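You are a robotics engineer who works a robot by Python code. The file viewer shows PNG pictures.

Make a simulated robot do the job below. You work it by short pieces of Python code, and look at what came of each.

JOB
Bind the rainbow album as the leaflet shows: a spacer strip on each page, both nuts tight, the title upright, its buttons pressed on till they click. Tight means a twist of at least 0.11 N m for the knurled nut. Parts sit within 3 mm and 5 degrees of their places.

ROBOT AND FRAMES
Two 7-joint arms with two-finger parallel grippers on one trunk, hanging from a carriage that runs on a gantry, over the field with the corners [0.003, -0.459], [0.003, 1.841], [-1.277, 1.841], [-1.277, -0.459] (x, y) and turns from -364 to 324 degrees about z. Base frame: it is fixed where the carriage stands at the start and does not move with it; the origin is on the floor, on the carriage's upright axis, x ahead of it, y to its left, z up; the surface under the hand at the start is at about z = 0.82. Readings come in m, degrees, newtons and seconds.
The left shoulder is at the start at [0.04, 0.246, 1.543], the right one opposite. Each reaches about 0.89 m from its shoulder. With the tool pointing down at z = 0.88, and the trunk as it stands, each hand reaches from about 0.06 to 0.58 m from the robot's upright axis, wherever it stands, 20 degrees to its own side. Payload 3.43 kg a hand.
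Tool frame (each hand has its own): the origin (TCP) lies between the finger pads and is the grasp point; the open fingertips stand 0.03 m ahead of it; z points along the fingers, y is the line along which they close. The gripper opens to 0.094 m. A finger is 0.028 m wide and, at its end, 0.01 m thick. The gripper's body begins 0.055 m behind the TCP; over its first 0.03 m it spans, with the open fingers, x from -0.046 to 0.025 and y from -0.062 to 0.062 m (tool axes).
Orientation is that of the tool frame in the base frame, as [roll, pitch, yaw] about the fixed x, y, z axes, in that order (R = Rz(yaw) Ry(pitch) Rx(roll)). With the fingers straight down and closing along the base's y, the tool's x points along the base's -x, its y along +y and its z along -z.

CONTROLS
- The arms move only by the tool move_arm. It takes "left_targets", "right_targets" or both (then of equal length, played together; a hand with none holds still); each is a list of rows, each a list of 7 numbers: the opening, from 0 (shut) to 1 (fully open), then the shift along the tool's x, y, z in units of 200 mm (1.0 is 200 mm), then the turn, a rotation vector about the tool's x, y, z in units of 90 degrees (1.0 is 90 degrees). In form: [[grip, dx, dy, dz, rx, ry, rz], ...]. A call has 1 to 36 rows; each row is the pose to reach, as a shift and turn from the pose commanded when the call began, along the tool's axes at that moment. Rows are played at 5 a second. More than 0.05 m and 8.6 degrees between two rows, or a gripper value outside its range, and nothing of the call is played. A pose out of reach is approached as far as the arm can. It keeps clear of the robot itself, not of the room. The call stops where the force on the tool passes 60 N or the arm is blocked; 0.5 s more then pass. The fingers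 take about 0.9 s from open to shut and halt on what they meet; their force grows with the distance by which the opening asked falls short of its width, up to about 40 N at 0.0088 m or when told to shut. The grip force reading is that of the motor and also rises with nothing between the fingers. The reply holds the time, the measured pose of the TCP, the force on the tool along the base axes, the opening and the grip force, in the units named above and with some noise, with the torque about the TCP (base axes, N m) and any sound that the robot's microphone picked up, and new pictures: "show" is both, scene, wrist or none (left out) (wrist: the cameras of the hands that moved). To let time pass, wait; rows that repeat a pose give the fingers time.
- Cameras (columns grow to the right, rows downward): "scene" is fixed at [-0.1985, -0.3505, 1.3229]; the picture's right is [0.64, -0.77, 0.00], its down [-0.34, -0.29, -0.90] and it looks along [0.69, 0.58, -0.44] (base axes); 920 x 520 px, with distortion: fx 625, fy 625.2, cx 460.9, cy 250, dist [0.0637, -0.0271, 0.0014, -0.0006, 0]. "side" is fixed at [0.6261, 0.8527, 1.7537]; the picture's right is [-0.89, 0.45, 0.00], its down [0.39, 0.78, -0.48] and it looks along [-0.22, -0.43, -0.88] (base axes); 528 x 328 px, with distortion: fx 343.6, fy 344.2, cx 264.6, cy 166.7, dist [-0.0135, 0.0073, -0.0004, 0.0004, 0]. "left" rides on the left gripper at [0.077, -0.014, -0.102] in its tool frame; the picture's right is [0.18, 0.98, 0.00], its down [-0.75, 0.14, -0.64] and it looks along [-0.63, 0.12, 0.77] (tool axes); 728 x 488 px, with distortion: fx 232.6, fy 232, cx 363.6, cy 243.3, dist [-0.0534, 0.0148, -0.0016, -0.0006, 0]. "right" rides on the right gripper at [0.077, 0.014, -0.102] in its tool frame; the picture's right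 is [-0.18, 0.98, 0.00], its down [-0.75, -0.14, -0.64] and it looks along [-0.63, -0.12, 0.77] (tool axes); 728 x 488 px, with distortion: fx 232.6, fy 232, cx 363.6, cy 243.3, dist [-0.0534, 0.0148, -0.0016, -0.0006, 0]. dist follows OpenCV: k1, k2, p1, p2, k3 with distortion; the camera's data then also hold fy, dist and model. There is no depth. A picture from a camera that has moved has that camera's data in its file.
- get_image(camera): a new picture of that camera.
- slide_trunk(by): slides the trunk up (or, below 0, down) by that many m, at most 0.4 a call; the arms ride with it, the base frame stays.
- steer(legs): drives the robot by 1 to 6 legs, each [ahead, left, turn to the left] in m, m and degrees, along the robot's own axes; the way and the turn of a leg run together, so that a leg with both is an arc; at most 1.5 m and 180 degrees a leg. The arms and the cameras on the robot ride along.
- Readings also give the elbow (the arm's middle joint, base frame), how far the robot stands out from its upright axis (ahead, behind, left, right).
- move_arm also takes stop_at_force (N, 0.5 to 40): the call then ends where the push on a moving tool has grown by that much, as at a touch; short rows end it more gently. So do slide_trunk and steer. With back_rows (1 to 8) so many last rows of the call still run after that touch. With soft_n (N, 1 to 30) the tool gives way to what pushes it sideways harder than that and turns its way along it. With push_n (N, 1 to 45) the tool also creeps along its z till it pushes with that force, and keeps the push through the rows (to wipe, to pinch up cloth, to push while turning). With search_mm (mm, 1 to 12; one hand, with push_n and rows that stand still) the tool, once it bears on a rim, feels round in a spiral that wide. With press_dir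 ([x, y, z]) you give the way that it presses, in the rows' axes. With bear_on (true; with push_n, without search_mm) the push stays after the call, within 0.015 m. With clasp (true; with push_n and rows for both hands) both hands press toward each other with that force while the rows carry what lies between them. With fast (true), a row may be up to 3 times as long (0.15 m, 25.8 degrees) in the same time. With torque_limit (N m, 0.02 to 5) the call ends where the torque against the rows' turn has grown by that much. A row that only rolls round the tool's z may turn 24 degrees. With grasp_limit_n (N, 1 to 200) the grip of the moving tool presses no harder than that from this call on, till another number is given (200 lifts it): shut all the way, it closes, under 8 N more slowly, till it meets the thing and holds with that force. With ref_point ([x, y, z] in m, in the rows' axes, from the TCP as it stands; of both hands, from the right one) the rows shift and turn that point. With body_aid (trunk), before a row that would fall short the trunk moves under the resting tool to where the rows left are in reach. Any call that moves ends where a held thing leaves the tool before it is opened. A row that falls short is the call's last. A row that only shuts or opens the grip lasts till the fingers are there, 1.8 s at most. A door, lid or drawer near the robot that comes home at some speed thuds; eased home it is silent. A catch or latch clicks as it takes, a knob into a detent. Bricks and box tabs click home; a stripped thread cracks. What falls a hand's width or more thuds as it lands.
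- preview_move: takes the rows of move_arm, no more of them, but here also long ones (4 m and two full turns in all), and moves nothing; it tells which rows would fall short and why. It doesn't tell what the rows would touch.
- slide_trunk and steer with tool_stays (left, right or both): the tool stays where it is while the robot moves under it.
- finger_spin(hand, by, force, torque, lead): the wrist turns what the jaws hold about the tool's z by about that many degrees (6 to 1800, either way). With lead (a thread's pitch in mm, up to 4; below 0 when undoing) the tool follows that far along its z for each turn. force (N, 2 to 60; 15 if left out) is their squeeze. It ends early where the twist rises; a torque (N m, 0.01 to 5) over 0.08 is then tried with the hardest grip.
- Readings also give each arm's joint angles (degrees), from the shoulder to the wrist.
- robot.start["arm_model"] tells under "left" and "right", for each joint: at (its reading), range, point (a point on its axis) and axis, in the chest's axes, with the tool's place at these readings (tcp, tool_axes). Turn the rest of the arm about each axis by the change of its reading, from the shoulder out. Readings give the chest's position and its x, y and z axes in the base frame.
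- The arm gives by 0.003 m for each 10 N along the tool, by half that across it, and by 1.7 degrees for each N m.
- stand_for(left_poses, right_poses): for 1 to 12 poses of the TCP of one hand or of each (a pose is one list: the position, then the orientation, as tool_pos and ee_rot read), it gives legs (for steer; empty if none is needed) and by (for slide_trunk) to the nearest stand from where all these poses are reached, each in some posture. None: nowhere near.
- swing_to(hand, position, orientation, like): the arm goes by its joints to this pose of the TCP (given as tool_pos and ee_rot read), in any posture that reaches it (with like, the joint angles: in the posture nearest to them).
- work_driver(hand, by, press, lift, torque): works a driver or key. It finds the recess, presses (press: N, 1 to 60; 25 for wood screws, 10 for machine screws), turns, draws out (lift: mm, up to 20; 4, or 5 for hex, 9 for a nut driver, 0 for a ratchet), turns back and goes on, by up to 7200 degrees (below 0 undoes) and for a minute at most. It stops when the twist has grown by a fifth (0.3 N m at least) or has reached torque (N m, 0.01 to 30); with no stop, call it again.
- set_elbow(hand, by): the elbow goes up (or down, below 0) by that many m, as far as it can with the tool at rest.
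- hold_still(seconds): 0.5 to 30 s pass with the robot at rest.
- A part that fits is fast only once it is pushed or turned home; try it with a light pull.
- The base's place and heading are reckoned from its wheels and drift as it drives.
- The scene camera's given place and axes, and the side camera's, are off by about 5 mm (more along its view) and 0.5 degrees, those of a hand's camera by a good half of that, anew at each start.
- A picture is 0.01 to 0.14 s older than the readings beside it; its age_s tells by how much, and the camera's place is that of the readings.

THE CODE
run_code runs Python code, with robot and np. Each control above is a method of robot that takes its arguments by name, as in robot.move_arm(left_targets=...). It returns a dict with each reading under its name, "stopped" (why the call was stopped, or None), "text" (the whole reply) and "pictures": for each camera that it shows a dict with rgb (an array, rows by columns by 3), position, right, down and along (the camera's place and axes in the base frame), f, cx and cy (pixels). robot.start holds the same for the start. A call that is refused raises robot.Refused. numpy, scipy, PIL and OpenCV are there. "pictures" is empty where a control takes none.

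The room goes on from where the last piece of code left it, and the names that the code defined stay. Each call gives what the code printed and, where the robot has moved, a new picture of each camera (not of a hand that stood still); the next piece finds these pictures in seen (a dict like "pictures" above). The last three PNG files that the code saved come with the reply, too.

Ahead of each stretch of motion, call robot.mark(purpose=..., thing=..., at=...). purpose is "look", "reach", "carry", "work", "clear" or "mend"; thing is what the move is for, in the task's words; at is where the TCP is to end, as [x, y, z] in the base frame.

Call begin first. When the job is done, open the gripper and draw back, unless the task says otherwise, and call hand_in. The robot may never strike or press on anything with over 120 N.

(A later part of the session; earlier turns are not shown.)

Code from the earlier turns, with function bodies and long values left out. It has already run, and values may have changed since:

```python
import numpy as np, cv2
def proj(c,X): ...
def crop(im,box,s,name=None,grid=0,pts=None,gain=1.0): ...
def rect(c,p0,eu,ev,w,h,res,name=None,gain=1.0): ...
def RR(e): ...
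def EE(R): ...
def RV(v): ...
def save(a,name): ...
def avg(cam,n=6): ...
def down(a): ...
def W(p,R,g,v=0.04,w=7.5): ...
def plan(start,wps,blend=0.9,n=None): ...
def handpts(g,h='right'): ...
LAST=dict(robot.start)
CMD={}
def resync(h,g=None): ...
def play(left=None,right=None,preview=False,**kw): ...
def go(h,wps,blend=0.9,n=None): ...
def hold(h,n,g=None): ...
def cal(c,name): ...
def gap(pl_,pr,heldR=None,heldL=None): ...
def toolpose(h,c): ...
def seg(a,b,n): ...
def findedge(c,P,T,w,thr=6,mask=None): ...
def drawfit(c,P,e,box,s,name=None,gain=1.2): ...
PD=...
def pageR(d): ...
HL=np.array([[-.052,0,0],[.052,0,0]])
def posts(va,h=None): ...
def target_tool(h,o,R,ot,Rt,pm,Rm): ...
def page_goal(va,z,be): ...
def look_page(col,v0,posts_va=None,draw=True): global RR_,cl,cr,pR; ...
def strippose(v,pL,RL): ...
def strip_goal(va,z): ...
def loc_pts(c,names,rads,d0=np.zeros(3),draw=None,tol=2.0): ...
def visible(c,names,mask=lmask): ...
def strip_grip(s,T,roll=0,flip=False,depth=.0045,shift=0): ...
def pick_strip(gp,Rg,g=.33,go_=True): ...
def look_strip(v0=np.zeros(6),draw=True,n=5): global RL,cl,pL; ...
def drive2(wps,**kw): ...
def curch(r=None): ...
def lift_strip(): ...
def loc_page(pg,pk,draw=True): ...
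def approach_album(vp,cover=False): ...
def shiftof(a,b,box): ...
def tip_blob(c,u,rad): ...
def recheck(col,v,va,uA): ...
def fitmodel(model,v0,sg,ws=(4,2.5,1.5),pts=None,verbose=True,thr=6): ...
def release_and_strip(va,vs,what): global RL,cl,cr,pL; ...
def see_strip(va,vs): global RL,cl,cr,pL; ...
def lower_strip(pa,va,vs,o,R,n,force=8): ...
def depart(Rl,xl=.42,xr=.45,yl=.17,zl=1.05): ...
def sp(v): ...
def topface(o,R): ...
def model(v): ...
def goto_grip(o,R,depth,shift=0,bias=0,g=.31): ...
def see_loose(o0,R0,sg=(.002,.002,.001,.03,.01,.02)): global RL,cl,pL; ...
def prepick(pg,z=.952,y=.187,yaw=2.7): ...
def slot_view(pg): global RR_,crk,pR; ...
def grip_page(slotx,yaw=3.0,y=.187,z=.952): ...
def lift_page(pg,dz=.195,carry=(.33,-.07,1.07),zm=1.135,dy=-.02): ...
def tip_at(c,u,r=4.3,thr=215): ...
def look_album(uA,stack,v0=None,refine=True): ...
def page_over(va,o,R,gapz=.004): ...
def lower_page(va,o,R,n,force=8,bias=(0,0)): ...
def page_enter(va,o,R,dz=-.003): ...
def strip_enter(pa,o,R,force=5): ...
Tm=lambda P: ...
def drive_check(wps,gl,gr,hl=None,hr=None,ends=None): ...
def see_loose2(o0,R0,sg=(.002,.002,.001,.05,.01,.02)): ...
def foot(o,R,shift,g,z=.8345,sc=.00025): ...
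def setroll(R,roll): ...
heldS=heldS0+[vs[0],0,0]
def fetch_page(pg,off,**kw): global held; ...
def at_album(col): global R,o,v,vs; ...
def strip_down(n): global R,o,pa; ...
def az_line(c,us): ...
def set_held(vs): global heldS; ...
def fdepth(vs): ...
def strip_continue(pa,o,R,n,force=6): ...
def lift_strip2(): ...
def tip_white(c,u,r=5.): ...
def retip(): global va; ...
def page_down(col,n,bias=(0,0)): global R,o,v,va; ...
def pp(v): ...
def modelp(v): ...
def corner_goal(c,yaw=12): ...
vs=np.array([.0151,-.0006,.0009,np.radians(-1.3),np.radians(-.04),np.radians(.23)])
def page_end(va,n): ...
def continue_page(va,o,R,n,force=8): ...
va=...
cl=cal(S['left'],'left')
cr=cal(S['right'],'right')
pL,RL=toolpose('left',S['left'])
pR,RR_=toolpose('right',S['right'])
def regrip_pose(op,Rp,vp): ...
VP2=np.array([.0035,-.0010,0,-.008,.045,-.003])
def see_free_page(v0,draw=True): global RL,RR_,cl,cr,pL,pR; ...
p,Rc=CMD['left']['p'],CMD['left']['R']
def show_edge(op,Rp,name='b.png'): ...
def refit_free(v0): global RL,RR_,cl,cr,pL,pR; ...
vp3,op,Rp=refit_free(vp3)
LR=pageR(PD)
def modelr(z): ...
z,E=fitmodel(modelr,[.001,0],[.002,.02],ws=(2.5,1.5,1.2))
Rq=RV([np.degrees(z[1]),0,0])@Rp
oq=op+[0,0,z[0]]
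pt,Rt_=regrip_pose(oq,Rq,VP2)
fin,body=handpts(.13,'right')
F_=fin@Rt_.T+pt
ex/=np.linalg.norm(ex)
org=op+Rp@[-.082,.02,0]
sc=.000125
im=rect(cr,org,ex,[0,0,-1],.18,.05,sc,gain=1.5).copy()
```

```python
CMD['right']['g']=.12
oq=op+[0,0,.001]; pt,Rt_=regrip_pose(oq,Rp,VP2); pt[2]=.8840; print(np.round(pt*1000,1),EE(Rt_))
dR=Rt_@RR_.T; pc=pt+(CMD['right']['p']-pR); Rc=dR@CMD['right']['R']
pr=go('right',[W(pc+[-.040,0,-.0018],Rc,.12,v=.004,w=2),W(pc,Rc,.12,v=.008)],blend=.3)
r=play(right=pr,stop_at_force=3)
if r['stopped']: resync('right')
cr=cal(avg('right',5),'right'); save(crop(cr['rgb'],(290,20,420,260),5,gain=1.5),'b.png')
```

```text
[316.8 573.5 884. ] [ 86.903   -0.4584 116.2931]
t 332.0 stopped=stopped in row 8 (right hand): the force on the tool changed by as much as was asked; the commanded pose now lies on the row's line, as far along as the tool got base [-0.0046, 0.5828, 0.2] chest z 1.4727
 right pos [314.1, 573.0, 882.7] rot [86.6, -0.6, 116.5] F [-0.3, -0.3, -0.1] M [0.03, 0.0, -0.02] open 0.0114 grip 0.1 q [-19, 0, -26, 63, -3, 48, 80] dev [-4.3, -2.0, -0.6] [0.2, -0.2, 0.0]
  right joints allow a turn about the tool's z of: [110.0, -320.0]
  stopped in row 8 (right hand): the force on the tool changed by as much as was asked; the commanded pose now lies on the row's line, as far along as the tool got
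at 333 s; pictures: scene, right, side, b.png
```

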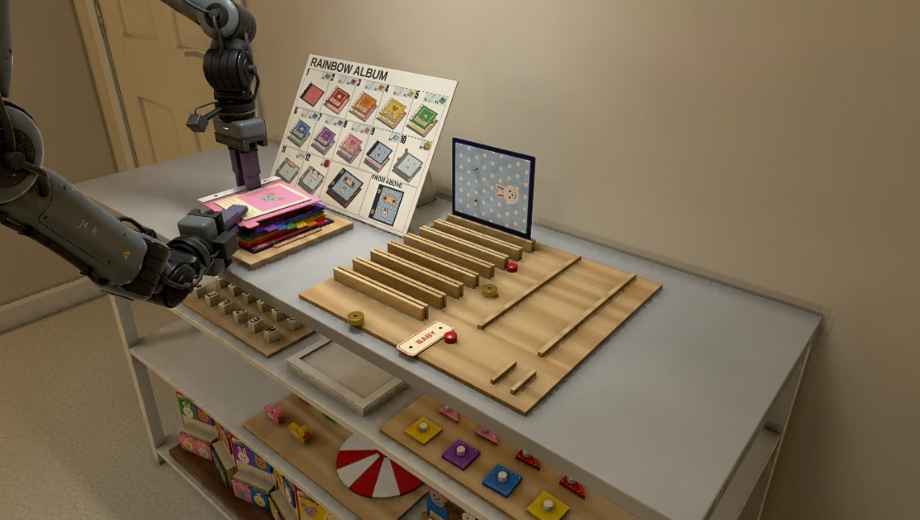

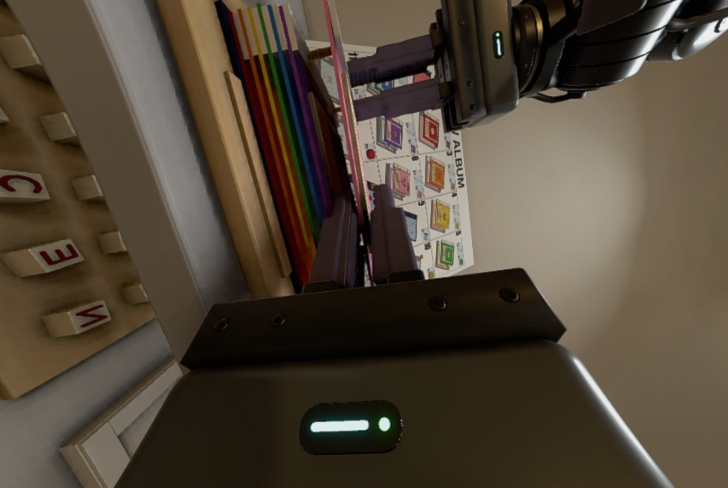

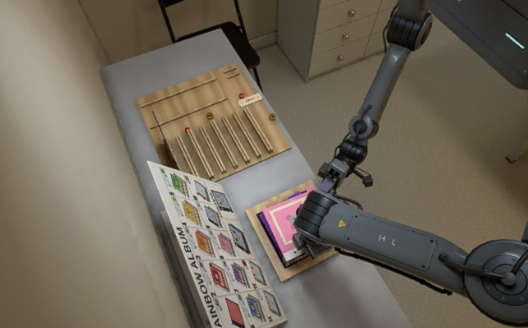

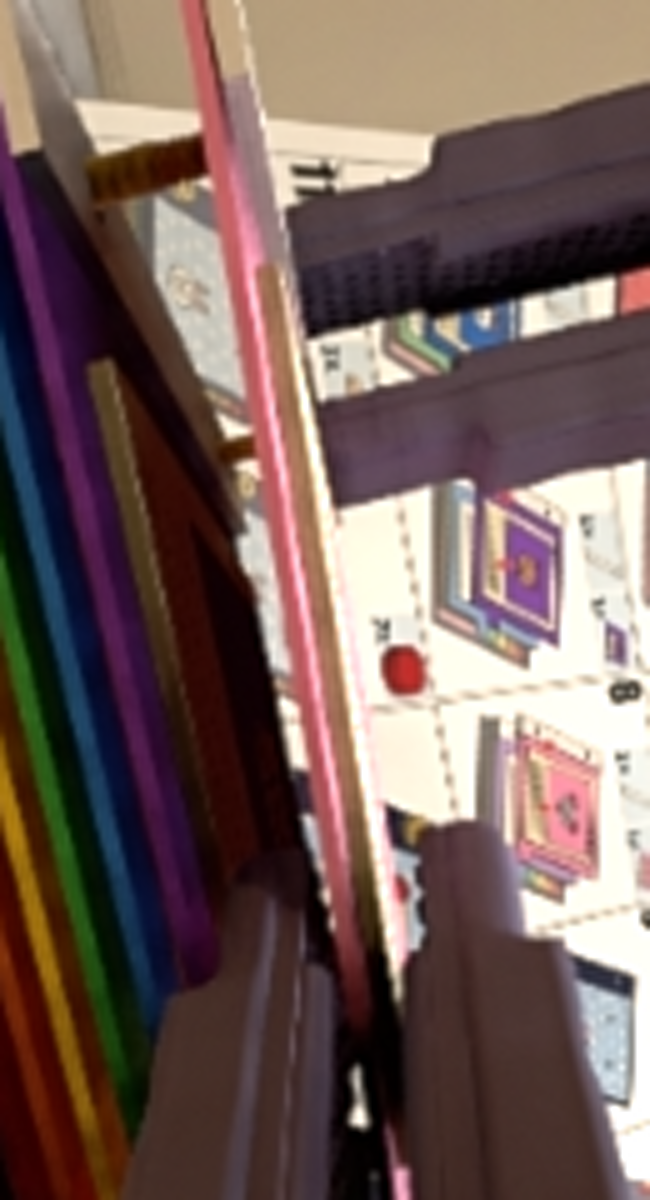

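```python
r=play(right=hold('right',1,0))
vp3,op,Rp=refit_free(vp3)
if .004<r['right_opening']<.0075:
    tipz=.8826
    pl_=go('left',[W(CMD['left']['p']+[0,.002,.02],CMD['left']['R'],0,v=.012),W([.409,.742,.951],down(179.8),0,v=.025)],blend=.5)
    p1,R1=target_tool('right',op,Rp,*page_goal(va,tipz+.0055,7),pR,RR_)
    p,Rc=CMD['right']['p'],CMD['right']['R']
    pr=hold('right',2)+go('right',[W(p+[0,0,.004],Rc,0,v=.004),W(p1,R1,0,v=.006,w=2.5)],blend=.3)
    print(p1,EE(R1),play(left=pl_,right=pr,preview=True))
    robot.mark(purpose='carry',thing='pink page onto the posts again',at=[.322,.570,.888])
    r=play(left=pl_,right=pr)
    v0=VP2.copy(); v0=np.r_[v0,.001,-.0005,-.001]; v0[0]+=.003
    v,o,R=look_page('pin',v0)
```

```text
t 334.1 stopped=None base [-0.0046, 0.5828, 0.2] chest z 1.4727
 right pos [315.4, 574.3, 881.6] rot [86.6, -0.4, 116.4] F [0.3, -1.7, -0.2] M [-0.03, 0.01, -0.06] open 0.0051 grip 40.3 q [-19, 0, -26, 63, -3, 48, 80] dev [1.3, 1.3, -1.1] [-0.2, -0.1, -0.1]
  left_mean force: [0.38, -0.02, 0.69]
  right_mean force: [-0.18, -0.23, -0.09]
  right joints allow a turn about the tool's z of: [110.0, -320.0]
 edges [90] of [102] median px 0.17
holes [[354.9, 686.8, 884.29], [458.71, 680.51, 884.18]] [ 1.01  0.06 -3.46]
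[0.3183 0.5682 0.9024] [ 90.5633   6.3676 119.8232] every row is in reach
t 336.2 stopped=None base [-0.0046, 0.5828, 0.2] chest z 1.4725
 left pos [409.6, 742.2, 951.5] rot [179.6, -0.2, 179.7] F [0.2, -0.3, -0.8] M [0.01, 0.01, 0.0] open 0.0191 grip 15.6 q [66, 31, -103, 91, -64, -21, 148] dev [0.6, 0.2, 0.5] [0.4, 0.2, -0.1]
 right pos [317.4, 571.2, 902.9] rot [90.9, 6.3, 119.7] F [0.1, -0.1, -1.0] M [0.0, 0.02, 0.05] open 0.0051 grip 39.5 q [-23, 4, -28, 74, -2, 37, 76] dev [-0.9, 3.0, 0.5] [-0.1, 0.3, -0.2]
  left joints allow a turn about the tool's z of: [340.0, -30.0]
  right joints allow a turn about the tool's z of: [110.0, -310.0]
 edges [140, 33] of [144, 34] median px 0.19
 grip [ 6.6 -1.4  0.4] [-0.93  2.72  0.19] [ 1.2 -0.7 -0.9] holes [[350.64, 683.94, 888.4], [454.64, 683.83, 887.62]] rpy [-6.67  0.43 -0.06]
at 336 s; pictures: scene, right, left, side, b.png, a.png
```

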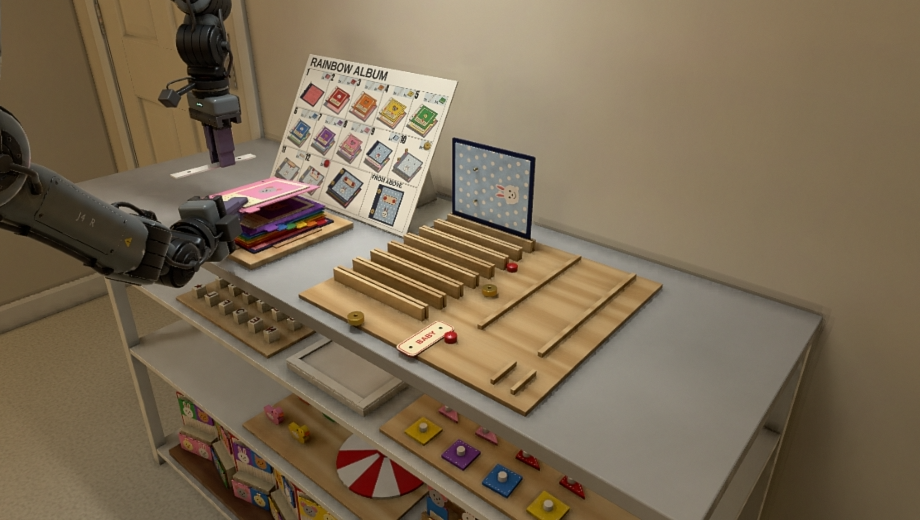

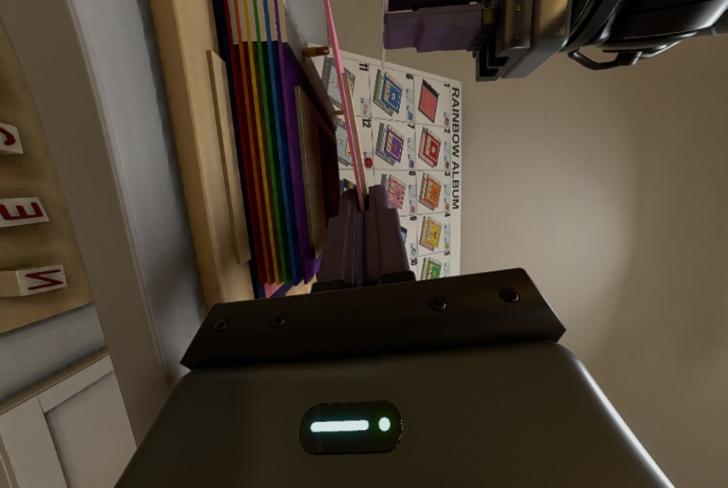

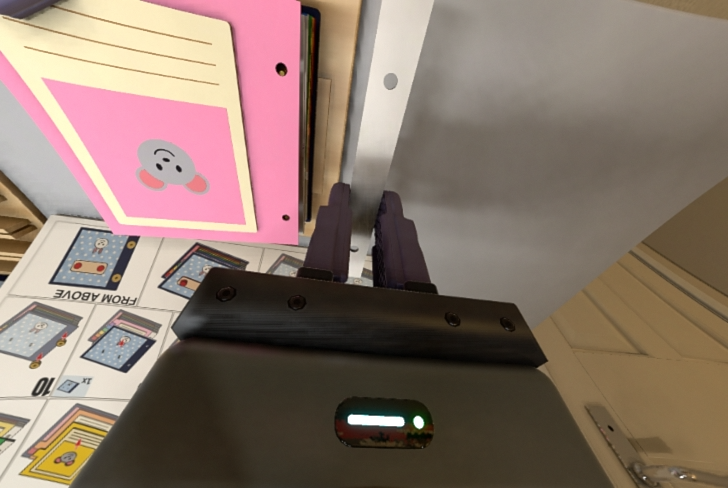

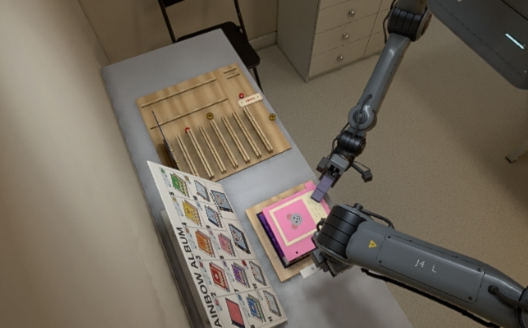

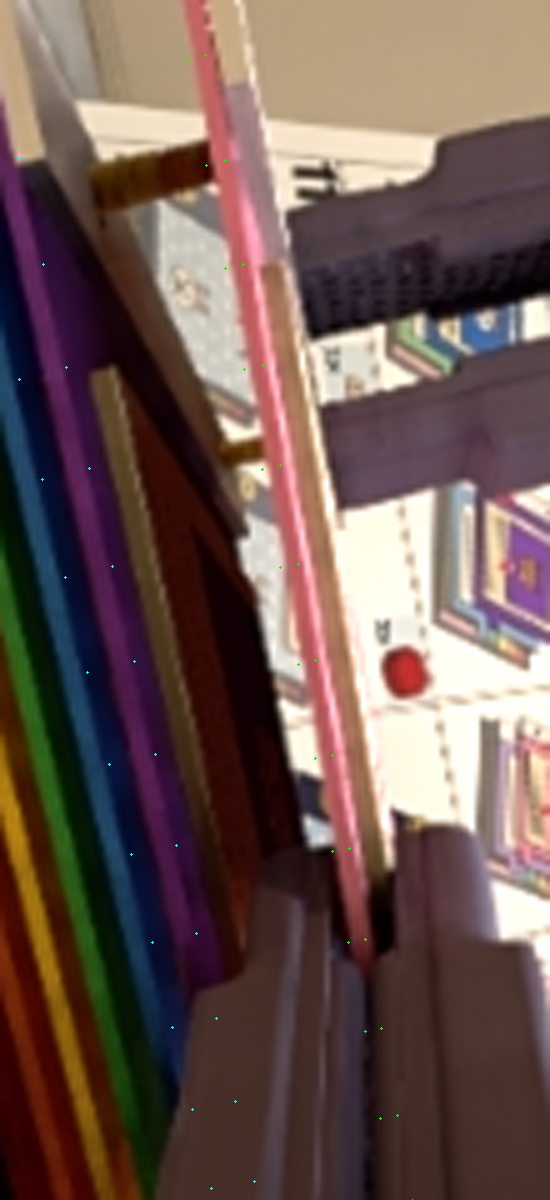

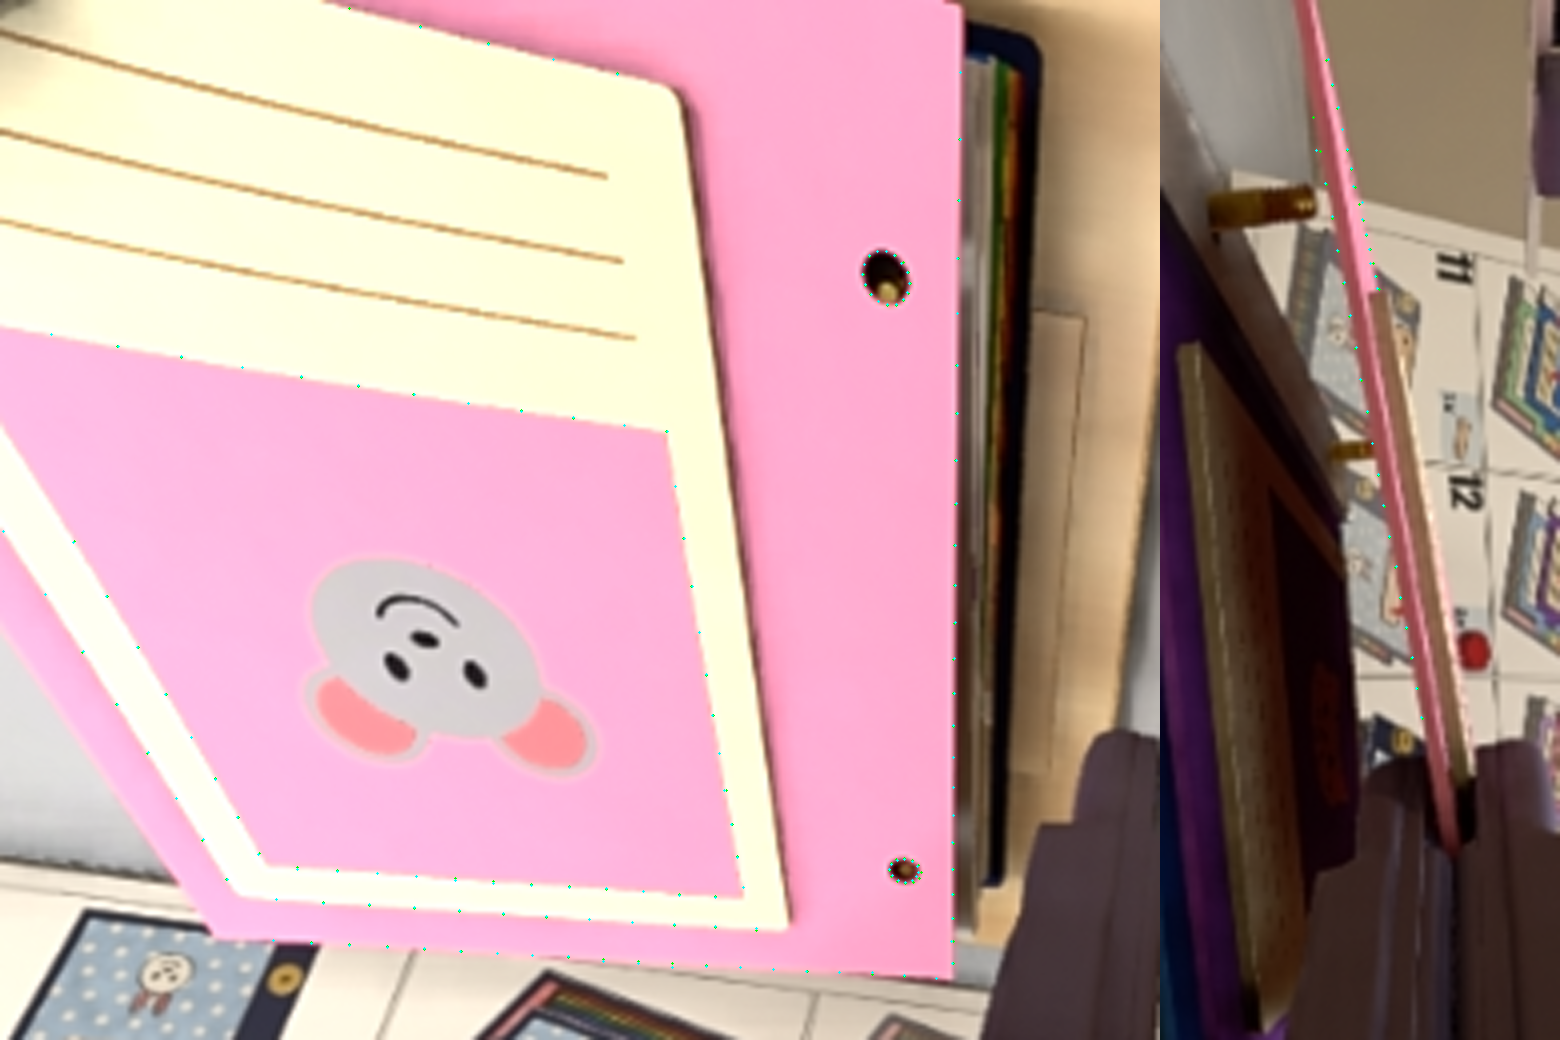

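```python
save(crop(cl['rgb'],(266,55,298,87),20,grid=5,gain=1.6),'c.png')
va=look_album((281.9,72.9),.0312,refine=False); print(np.round((HL@R.T+o-posts(va))*1000,2))
```

```text
edges [25] of [32] median px 0.12
 tip [281.9  72.9] r 0.0 posts [[353.11, 682.47, 881.72], [457.11, 682.7, 881.72]] yaw 0.13
[[-2.46  1.47  6.68]
 [-2.47  1.13  5.9 ]]
at 336 s; pictures: c.png, b.png
```

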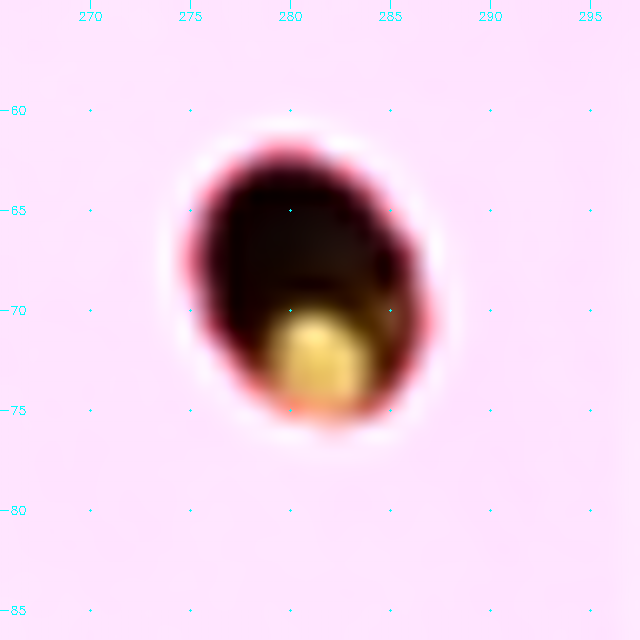

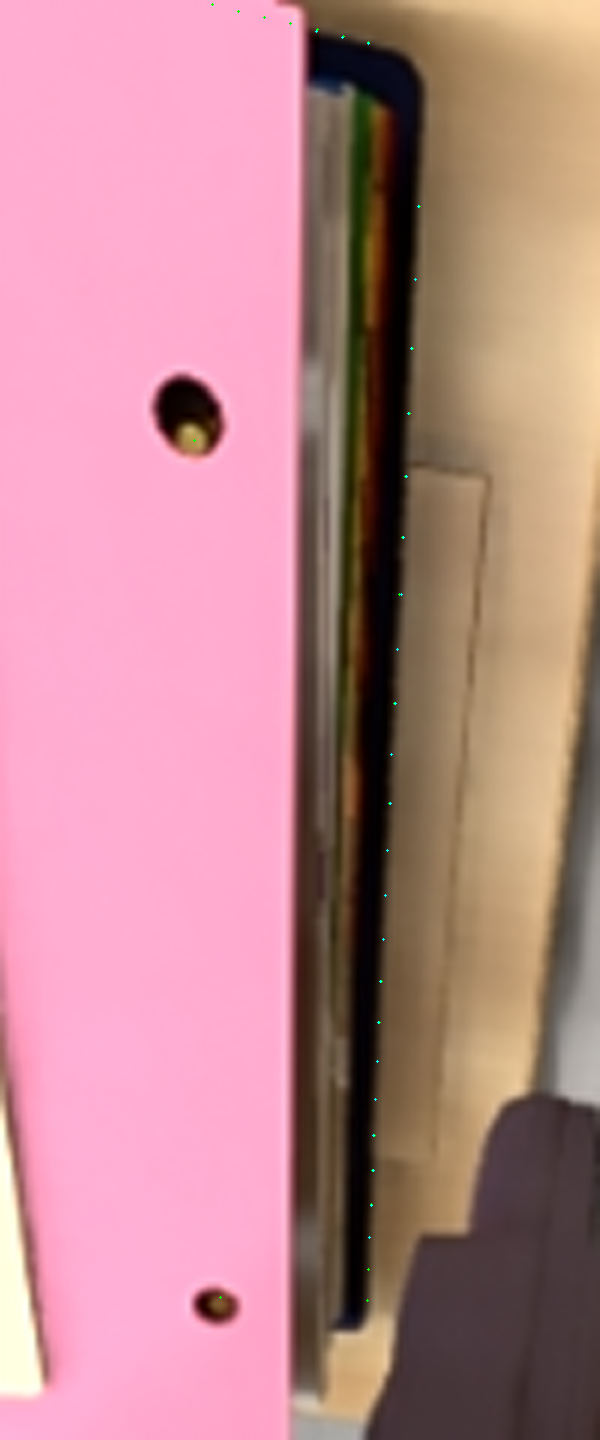

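```python
va=look_album((281.5,73.0),.0312,refine=False); va[3]=np.radians(0.)
tipz=va[2]+va[4]
p1,R1=target_tool('right',o,R,*page_goal(va,tipz+.004,7),pR,RR_)
r=play(right=go('right',[W(p1+[0,0,.0015],R1,0,v=.002),W(p1,R1,0,v=.002)],blend=.25))
v,o,R,va,err=recheck('pin',v,va,None)
if err<.0018:
    r=page_down('pin',6)
    if r is not None: v,o,R,va,err=recheck('pin',v,va,None); retip()
```

```text
edges [25] of [32] median px 0.08
 tip [281.5  73. ] r 0.0 posts [[353.14, 682.39, 882.14], [457.14, 682.75, 882.14]] yaw 0.20
t 337.3 stopped=None base [-0.0046, 0.5828, 0.2] chest z 1.4725
 right pos [321.5, 569.5, 899.9] rot [90.6, 7.1, 119.7] F [0.0, 0.2, -0.3] M [-0.03, 0.04, 0.0] open 0.0051 grip 40.3 q [-22, 4, -28, 73, -2, 37, 75] dev [0.7, 2.6, -0.6] [-0.3, 0.1, -0.2]
  right joints allow a turn about the tool's z of: [120.0, -310.0]
 edges [142, 32] of [144, 34] median px 0.18
 grip [ 5.9 -1.6  1.2] [-0.87  2.7   0.26] [ 0.9 -0.2 -0.3] holes [[354.5, 682.42, 886.46], [458.5, 682.38, 886.89]] rpy [-7.23 -0.24 -0.02]
 holes - posts [[1.21, -0.19, 4.34], [1.21, -0.24, 4.75]]
 tip now [281.8  72.9] r 2.9 [-0.09 -0.03  0.  ]
 holes - posts [[1.3, -0.16], [1.3, -0.21]]
t 338.5 stopped=None base [-0.0046, 0.5828, 0.2] chest z 1.4724
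 right pos [321.0, 569.8, 893.6] rot [90.7, 6.5, 119.7] F [0.4, 1.3, 0.0] M [-0.04, 0.02, 0.0] open 0.0051 grip 40.2 q [-21, 4, -28, 71, -2, 38, 76] dev [1.4, 2.8, 0.8] [-0.1, 0.2, -0.2]
  right joints allow a turn about the tool's z of: [120.0, -310.0]
 edges [141, 29] of [144, 34] median px 0.17
 grip [ 7.8 -2.8  0.6] [-0.68  2.63  0.24] [ 1.4 -0.8 -0.8] holes [[352.58, 682.7, 879.96], [456.58, 682.73, 879.83]] rpy [-6.58  0.07  0.02]
 holes - posts [[-0.65, 0.09, -2.18], [-0.65, 0.12, -2.31]]
 tip now [281.5  73.2] r 2.7 [ 0.15 -0.19  0.  ]
 holes - posts [[-0.81, 0.28], [-0.81, 0.31]]
7 [0.3204 0.5675 0.8888] 9.176874966994847
t 340.4 stopped=None base [-0.0046, 0.5828, 0.2] chest z 1.4724
 right pos [320.0, 570.5, 888.1] rot [92.0, 8.7, 120.0] F [1.2, 1.1, -1.2] M [0.02, 0.0, 0.09] open 0.0051 grip 39.9 q [-21, 4, -28, 71, -2, 38, 74] dev [-0.4, 3.0, -0.7] [-0.0, 0.3, -0.1]
  right joints allow a turn about the tool's z of: [120.0, -310.0]
 edges [143, 32] of [144, 34] median px 0.20
 grip [ 7.7 -1.9  0.4] [-0.63  2.69  0.08] [ 0.7 -0.1 -0.8] holes [[352.64, 682.66, 870.52], [456.64, 682.89, 870.81]] rpy [-9.15 -0.16  0.12]
 holes - posts [[-0.76, 0.21, -11.63], [-0.76, 0.43, -11.32]]
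 tip now [281.4  73.2] r 2.6 [ 0.02 -0.12  0.  ]
 holes - posts [[-0.78, 0.33], [-0.78, 0.55]]
at 341 s; pictures: scene, right, side, a.png, b.png
```

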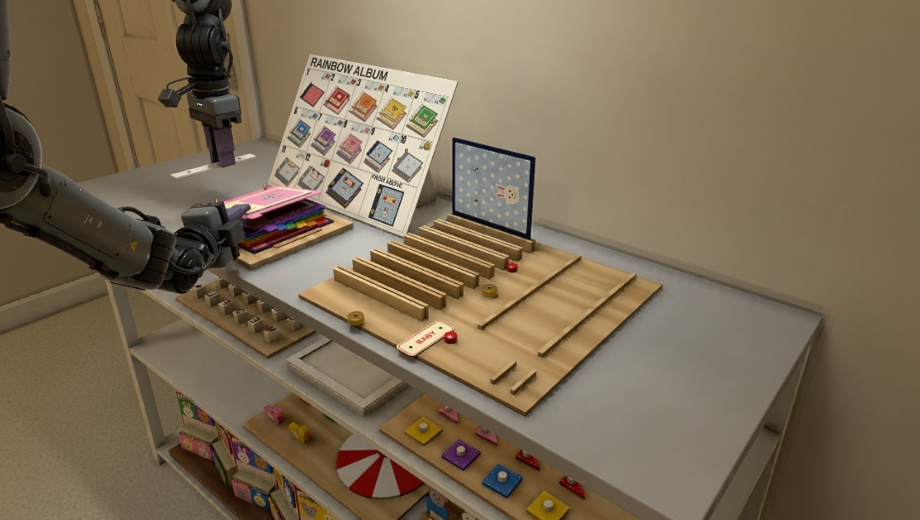

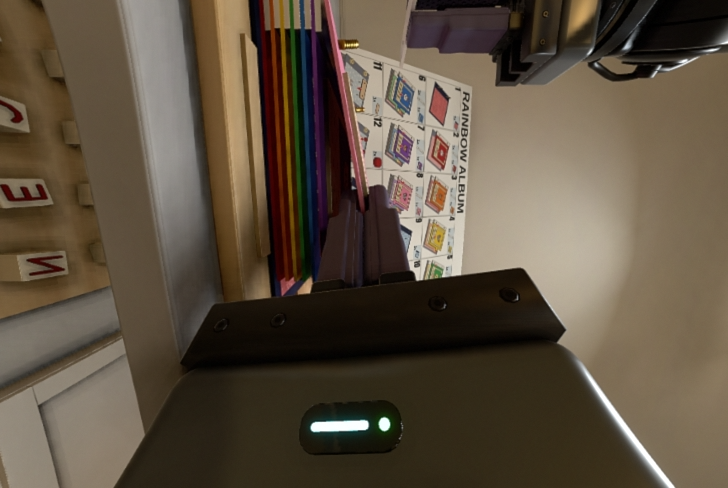

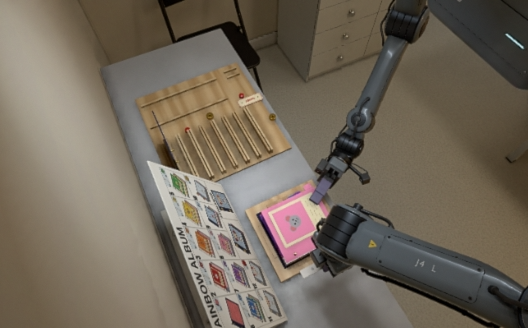

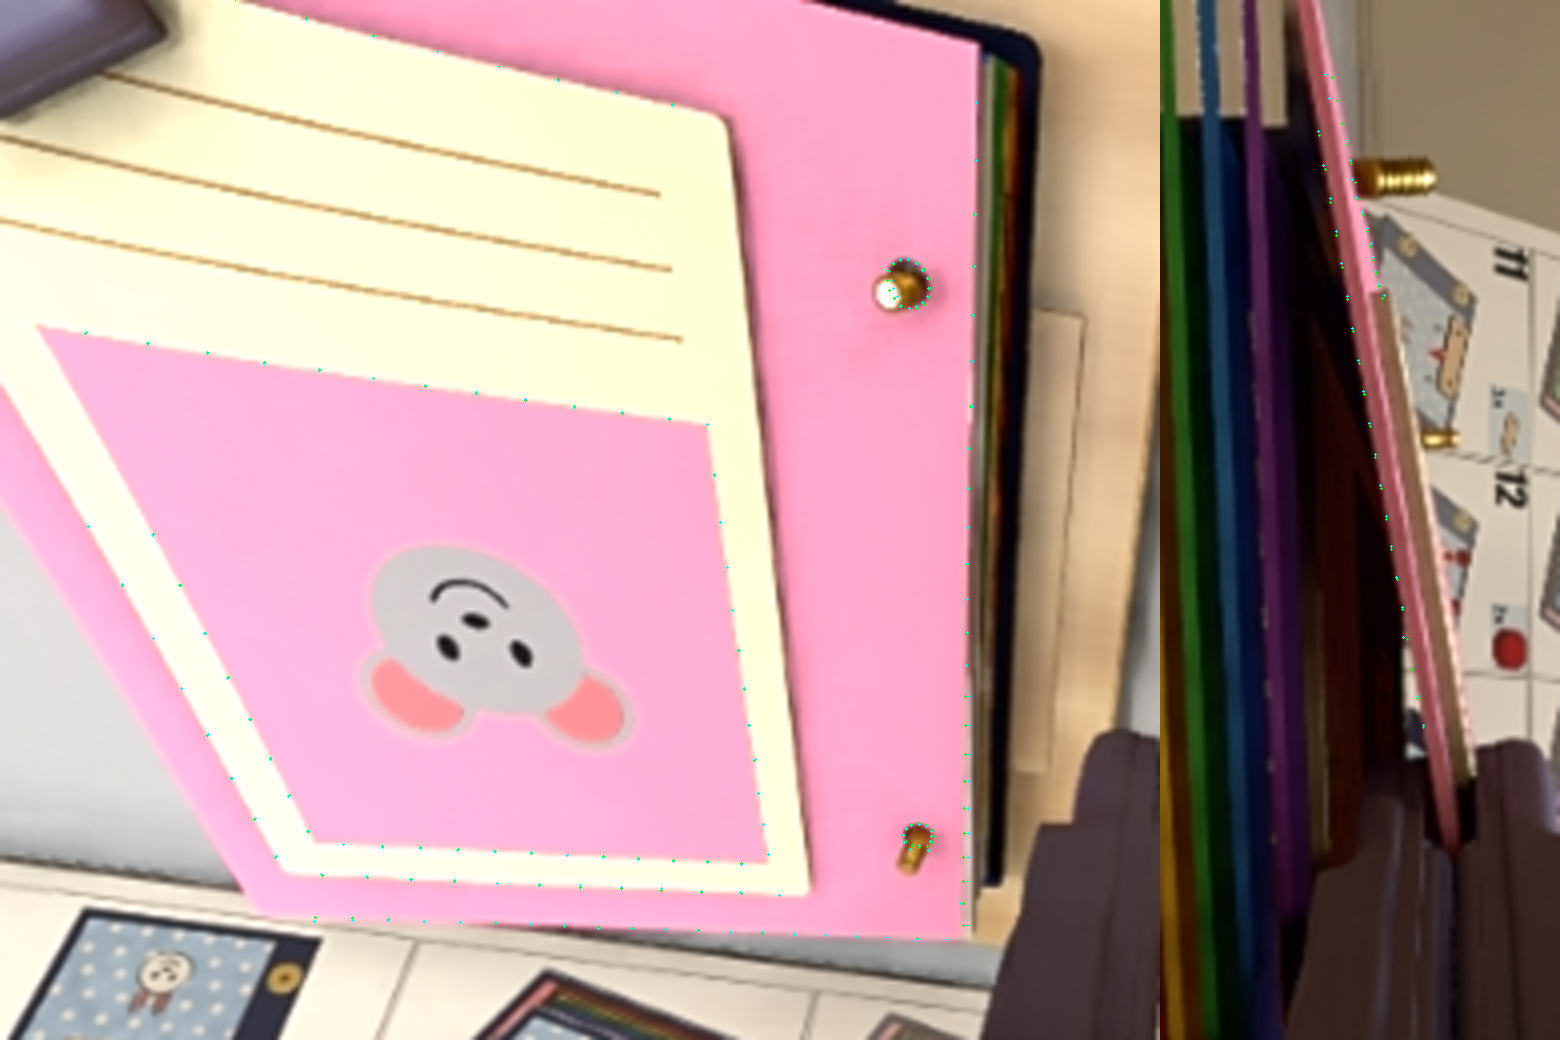

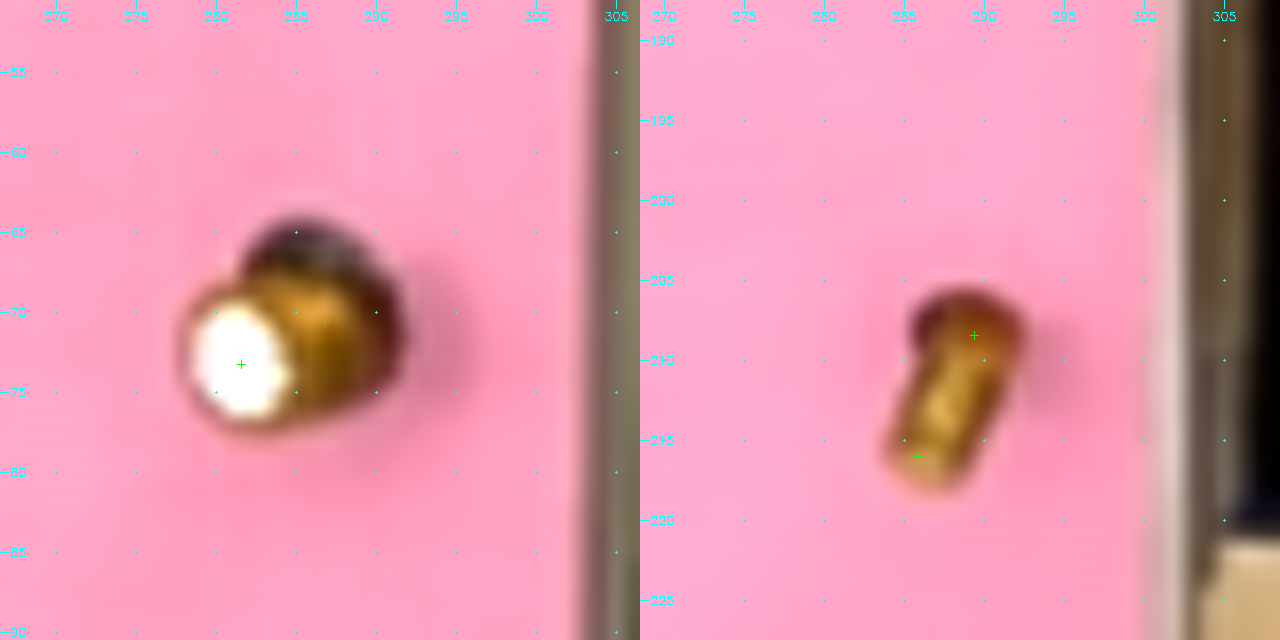

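```python
va[3]=np.radians(.1); op0,Rp0=o.copy(),R.copy()
vs_=look_strip(vs,draw=False); o,R=strippose(vs,pL,RL); tipz=va[2]+va[4]
p1,R1=target_tool('left',o,R,*strip_goal(va,tipz+.0065),pL,RL)
pl_=go('left',[W(p1+[0,.002,.012],R1,0,v=.02),W(p1,R1,0,v=.006)],blend=.5)
print(min(gap(pl_,hold('right',1),None,heldS)))
robot.mark(purpose='carry',thing='spacer strip onto the pink page',at=(p1+[0,0,-.015]).tolist())
r=play(left=pl_); pa,o,R=see_strip(va,vs)
vq,E=fitmodel(modelp,np.r_[op0,np.radians(EE(Rp0))],[.003,.003,.001,.01,.01,.02],ws=(5,3,2,1.2)); print('page yaw now',np.degrees(vq[5]),'before',EE(Rp0)[2])
```

```text
edges [59] of [69] median px 0.10
 strip in hand [15.1 -0.6  0.8] [-0.9   0.32  0.23]
76
t 342.7 stopped=None base [-0.0046, 0.5828, 0.2] chest z 1.4719
 left pos [418.5, 683.5, 915.0] rot [-178.7, 0.0, 180.0] F [-1.2, 0.1, -0.4] M [-0.01, 0.0, 0.0] open 0.0191 grip 15.2 q [62, 21, -104, 80, -61, -20, 146] dev [-0.7, 0.5, 0.1] [0.4, -0.1, -0.3]
  left joints allow a turn about the tool's z of: [340.0, -210.0]
 tip [391.2  82.1] post A [352.98 683.11 882.14] expected [353.42 682.24 882.14] holes [[352.21, 681.87, 888.68], [456.21, 681.48, 888.69]] yaw -0.22 vs 0.10
 edges [82] of [102] median px 0.18
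page yaw now -0.022697980003131175 before 0.1235005741557429
at 343 s; pictures: scene, left, side, b.png
```

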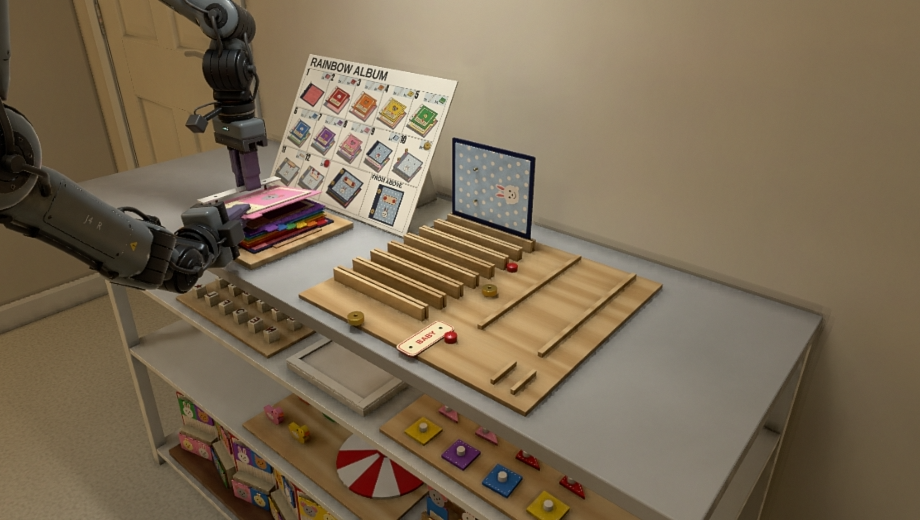

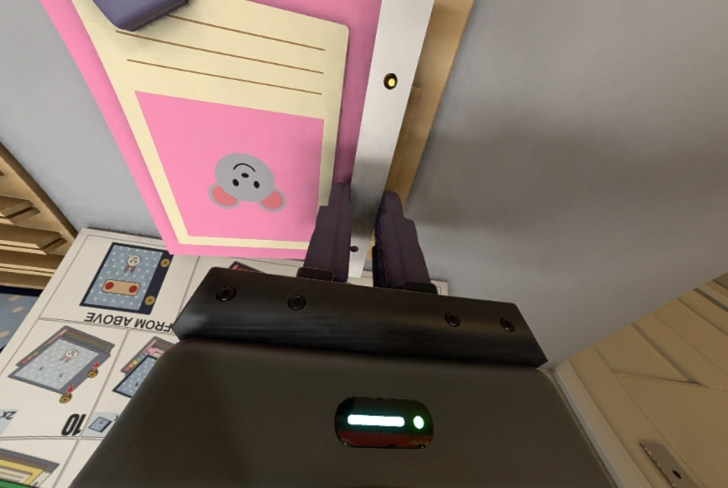

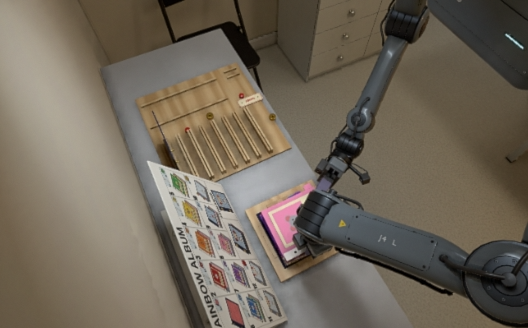

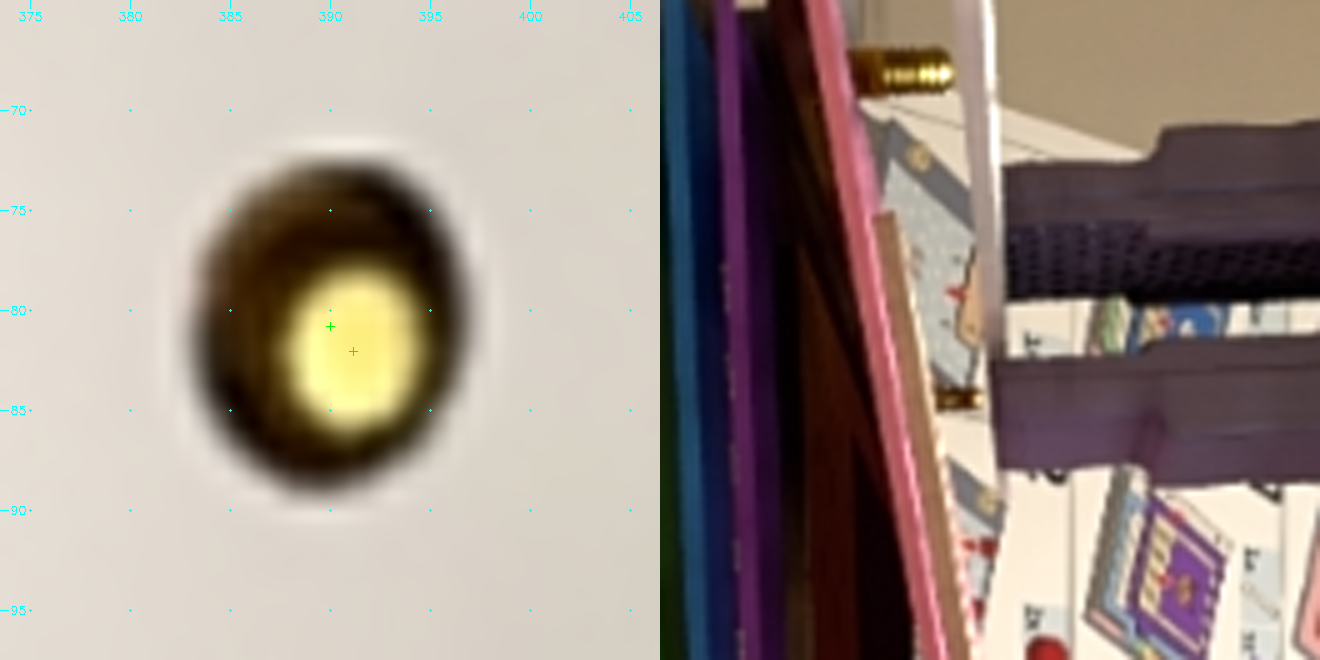

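```python
Rt=RV([0,0,np.degrees(va[3])]); ot=pa+Rt@[.052,0,0]
wps=[W(*target_tool('left',o,R,np.r_[ot[:2],z],Rt,pL,RL),0,v=vv,w=1.5) for z,vv in ((tipz+.0045,.002),(tipz-.003,.003))]
r=play(left=go('left',wps,blend=.3),stop_at_force=5)
if r['stopped']: resync('left')
pa,o,R=see_strip(va,vs)
if not r['stopped'] and o[2]<tipz:
    robot.mark(purpose='clear',thing='pink page',at=(CMD['right']['p']+[-.055,-.008,-.002]).tolist())
    r=play(right=hold('right',1,.14))
    p,Rc=CMD['right']['p'],CMD['right']['R']
    r=play(right=plan(W(p,Rc,.14),[W(p+[-.036,-.004,-.003],Rc,.14,v=.008),W(p+[-.055,-.008,-.003],Rc,.16,v=.015)],blend=.5))
    pa,o,R=see_strip(va,vs)
```

```text
t 344.1 stopped=None base [-0.0046, 0.5828, 0.2] chest z 1.4719
 left pos [419.2, 683.6, 905.6] rot [-178.7, -0.1, -179.5] F [0.8, 0.2, -0.7] M [0.02, 0.04, 0.02] open 0.0191 grip 15.4 q [61, 21, -104, 78, -60, -20, 145] dev [-0.8, -1.1, 0.3] [0.4, 0.0, -0.1]
  left joints allow a turn about the tool's z of: [340.0, -200.0]
 tip [390.4  82.4] post A [353.75 682.05 882.14] expected [353.42 682.24 882.14] holes [[353.44, 682.07, 877.97], [457.44, 682.6, 878.0]] yaw 0.29 vs 0.10
t 345.5 stopped=None base [-0.0046, 0.5828, 0.2] chest z 1.4719
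 right pos [320.1, 570.2, 887.9] rot [92.0, 8.7, 120.0] F [-0.4, -1.2, 0.8] M [0.01, 0.02, -0.01] open 0.0132 grip 0.6 q [-21, 4, -28, 71, -2, 38, 74] dev [-0.3, 2.7, -0.9] [-0.0, 0.3, -0.1]
  left_mean force: [0.26, -0.16, 0.06]
  right_mean force: [0.4, 0.14, -0.31]
  right joints allow a turn about the tool's z of: [120.0, -310.0]
t 348.0 stopped=None base [-0.0046, 0.5828, 0.2] chest z 1.4719
 right pos [265.4, 562.7, 885.1] rot [92.0, 8.7, 120.0] F [0.2, -0.5, -0.4] M [0.0, 0.04, 0.0] open 0.0151 grip 0.0 q [-27, 6, -29, 74, -1, 41, 72] dev [0.0, 3.2, -0.7] [-0.0, 0.3, -0.1]
  right joints allow a turn about the tool's z of: [130.0, -300.0]
 tip [390.3  81.6] post A [353.77 682.   882.14] expected [353.42 682.24 882.14] holes [[353.75, 682.17, 877.99], [457.75, 682.71, 878.03]] yaw 0.30 vs 0.10
at 348 s; pictures: scene, right, left, side, b.png
```

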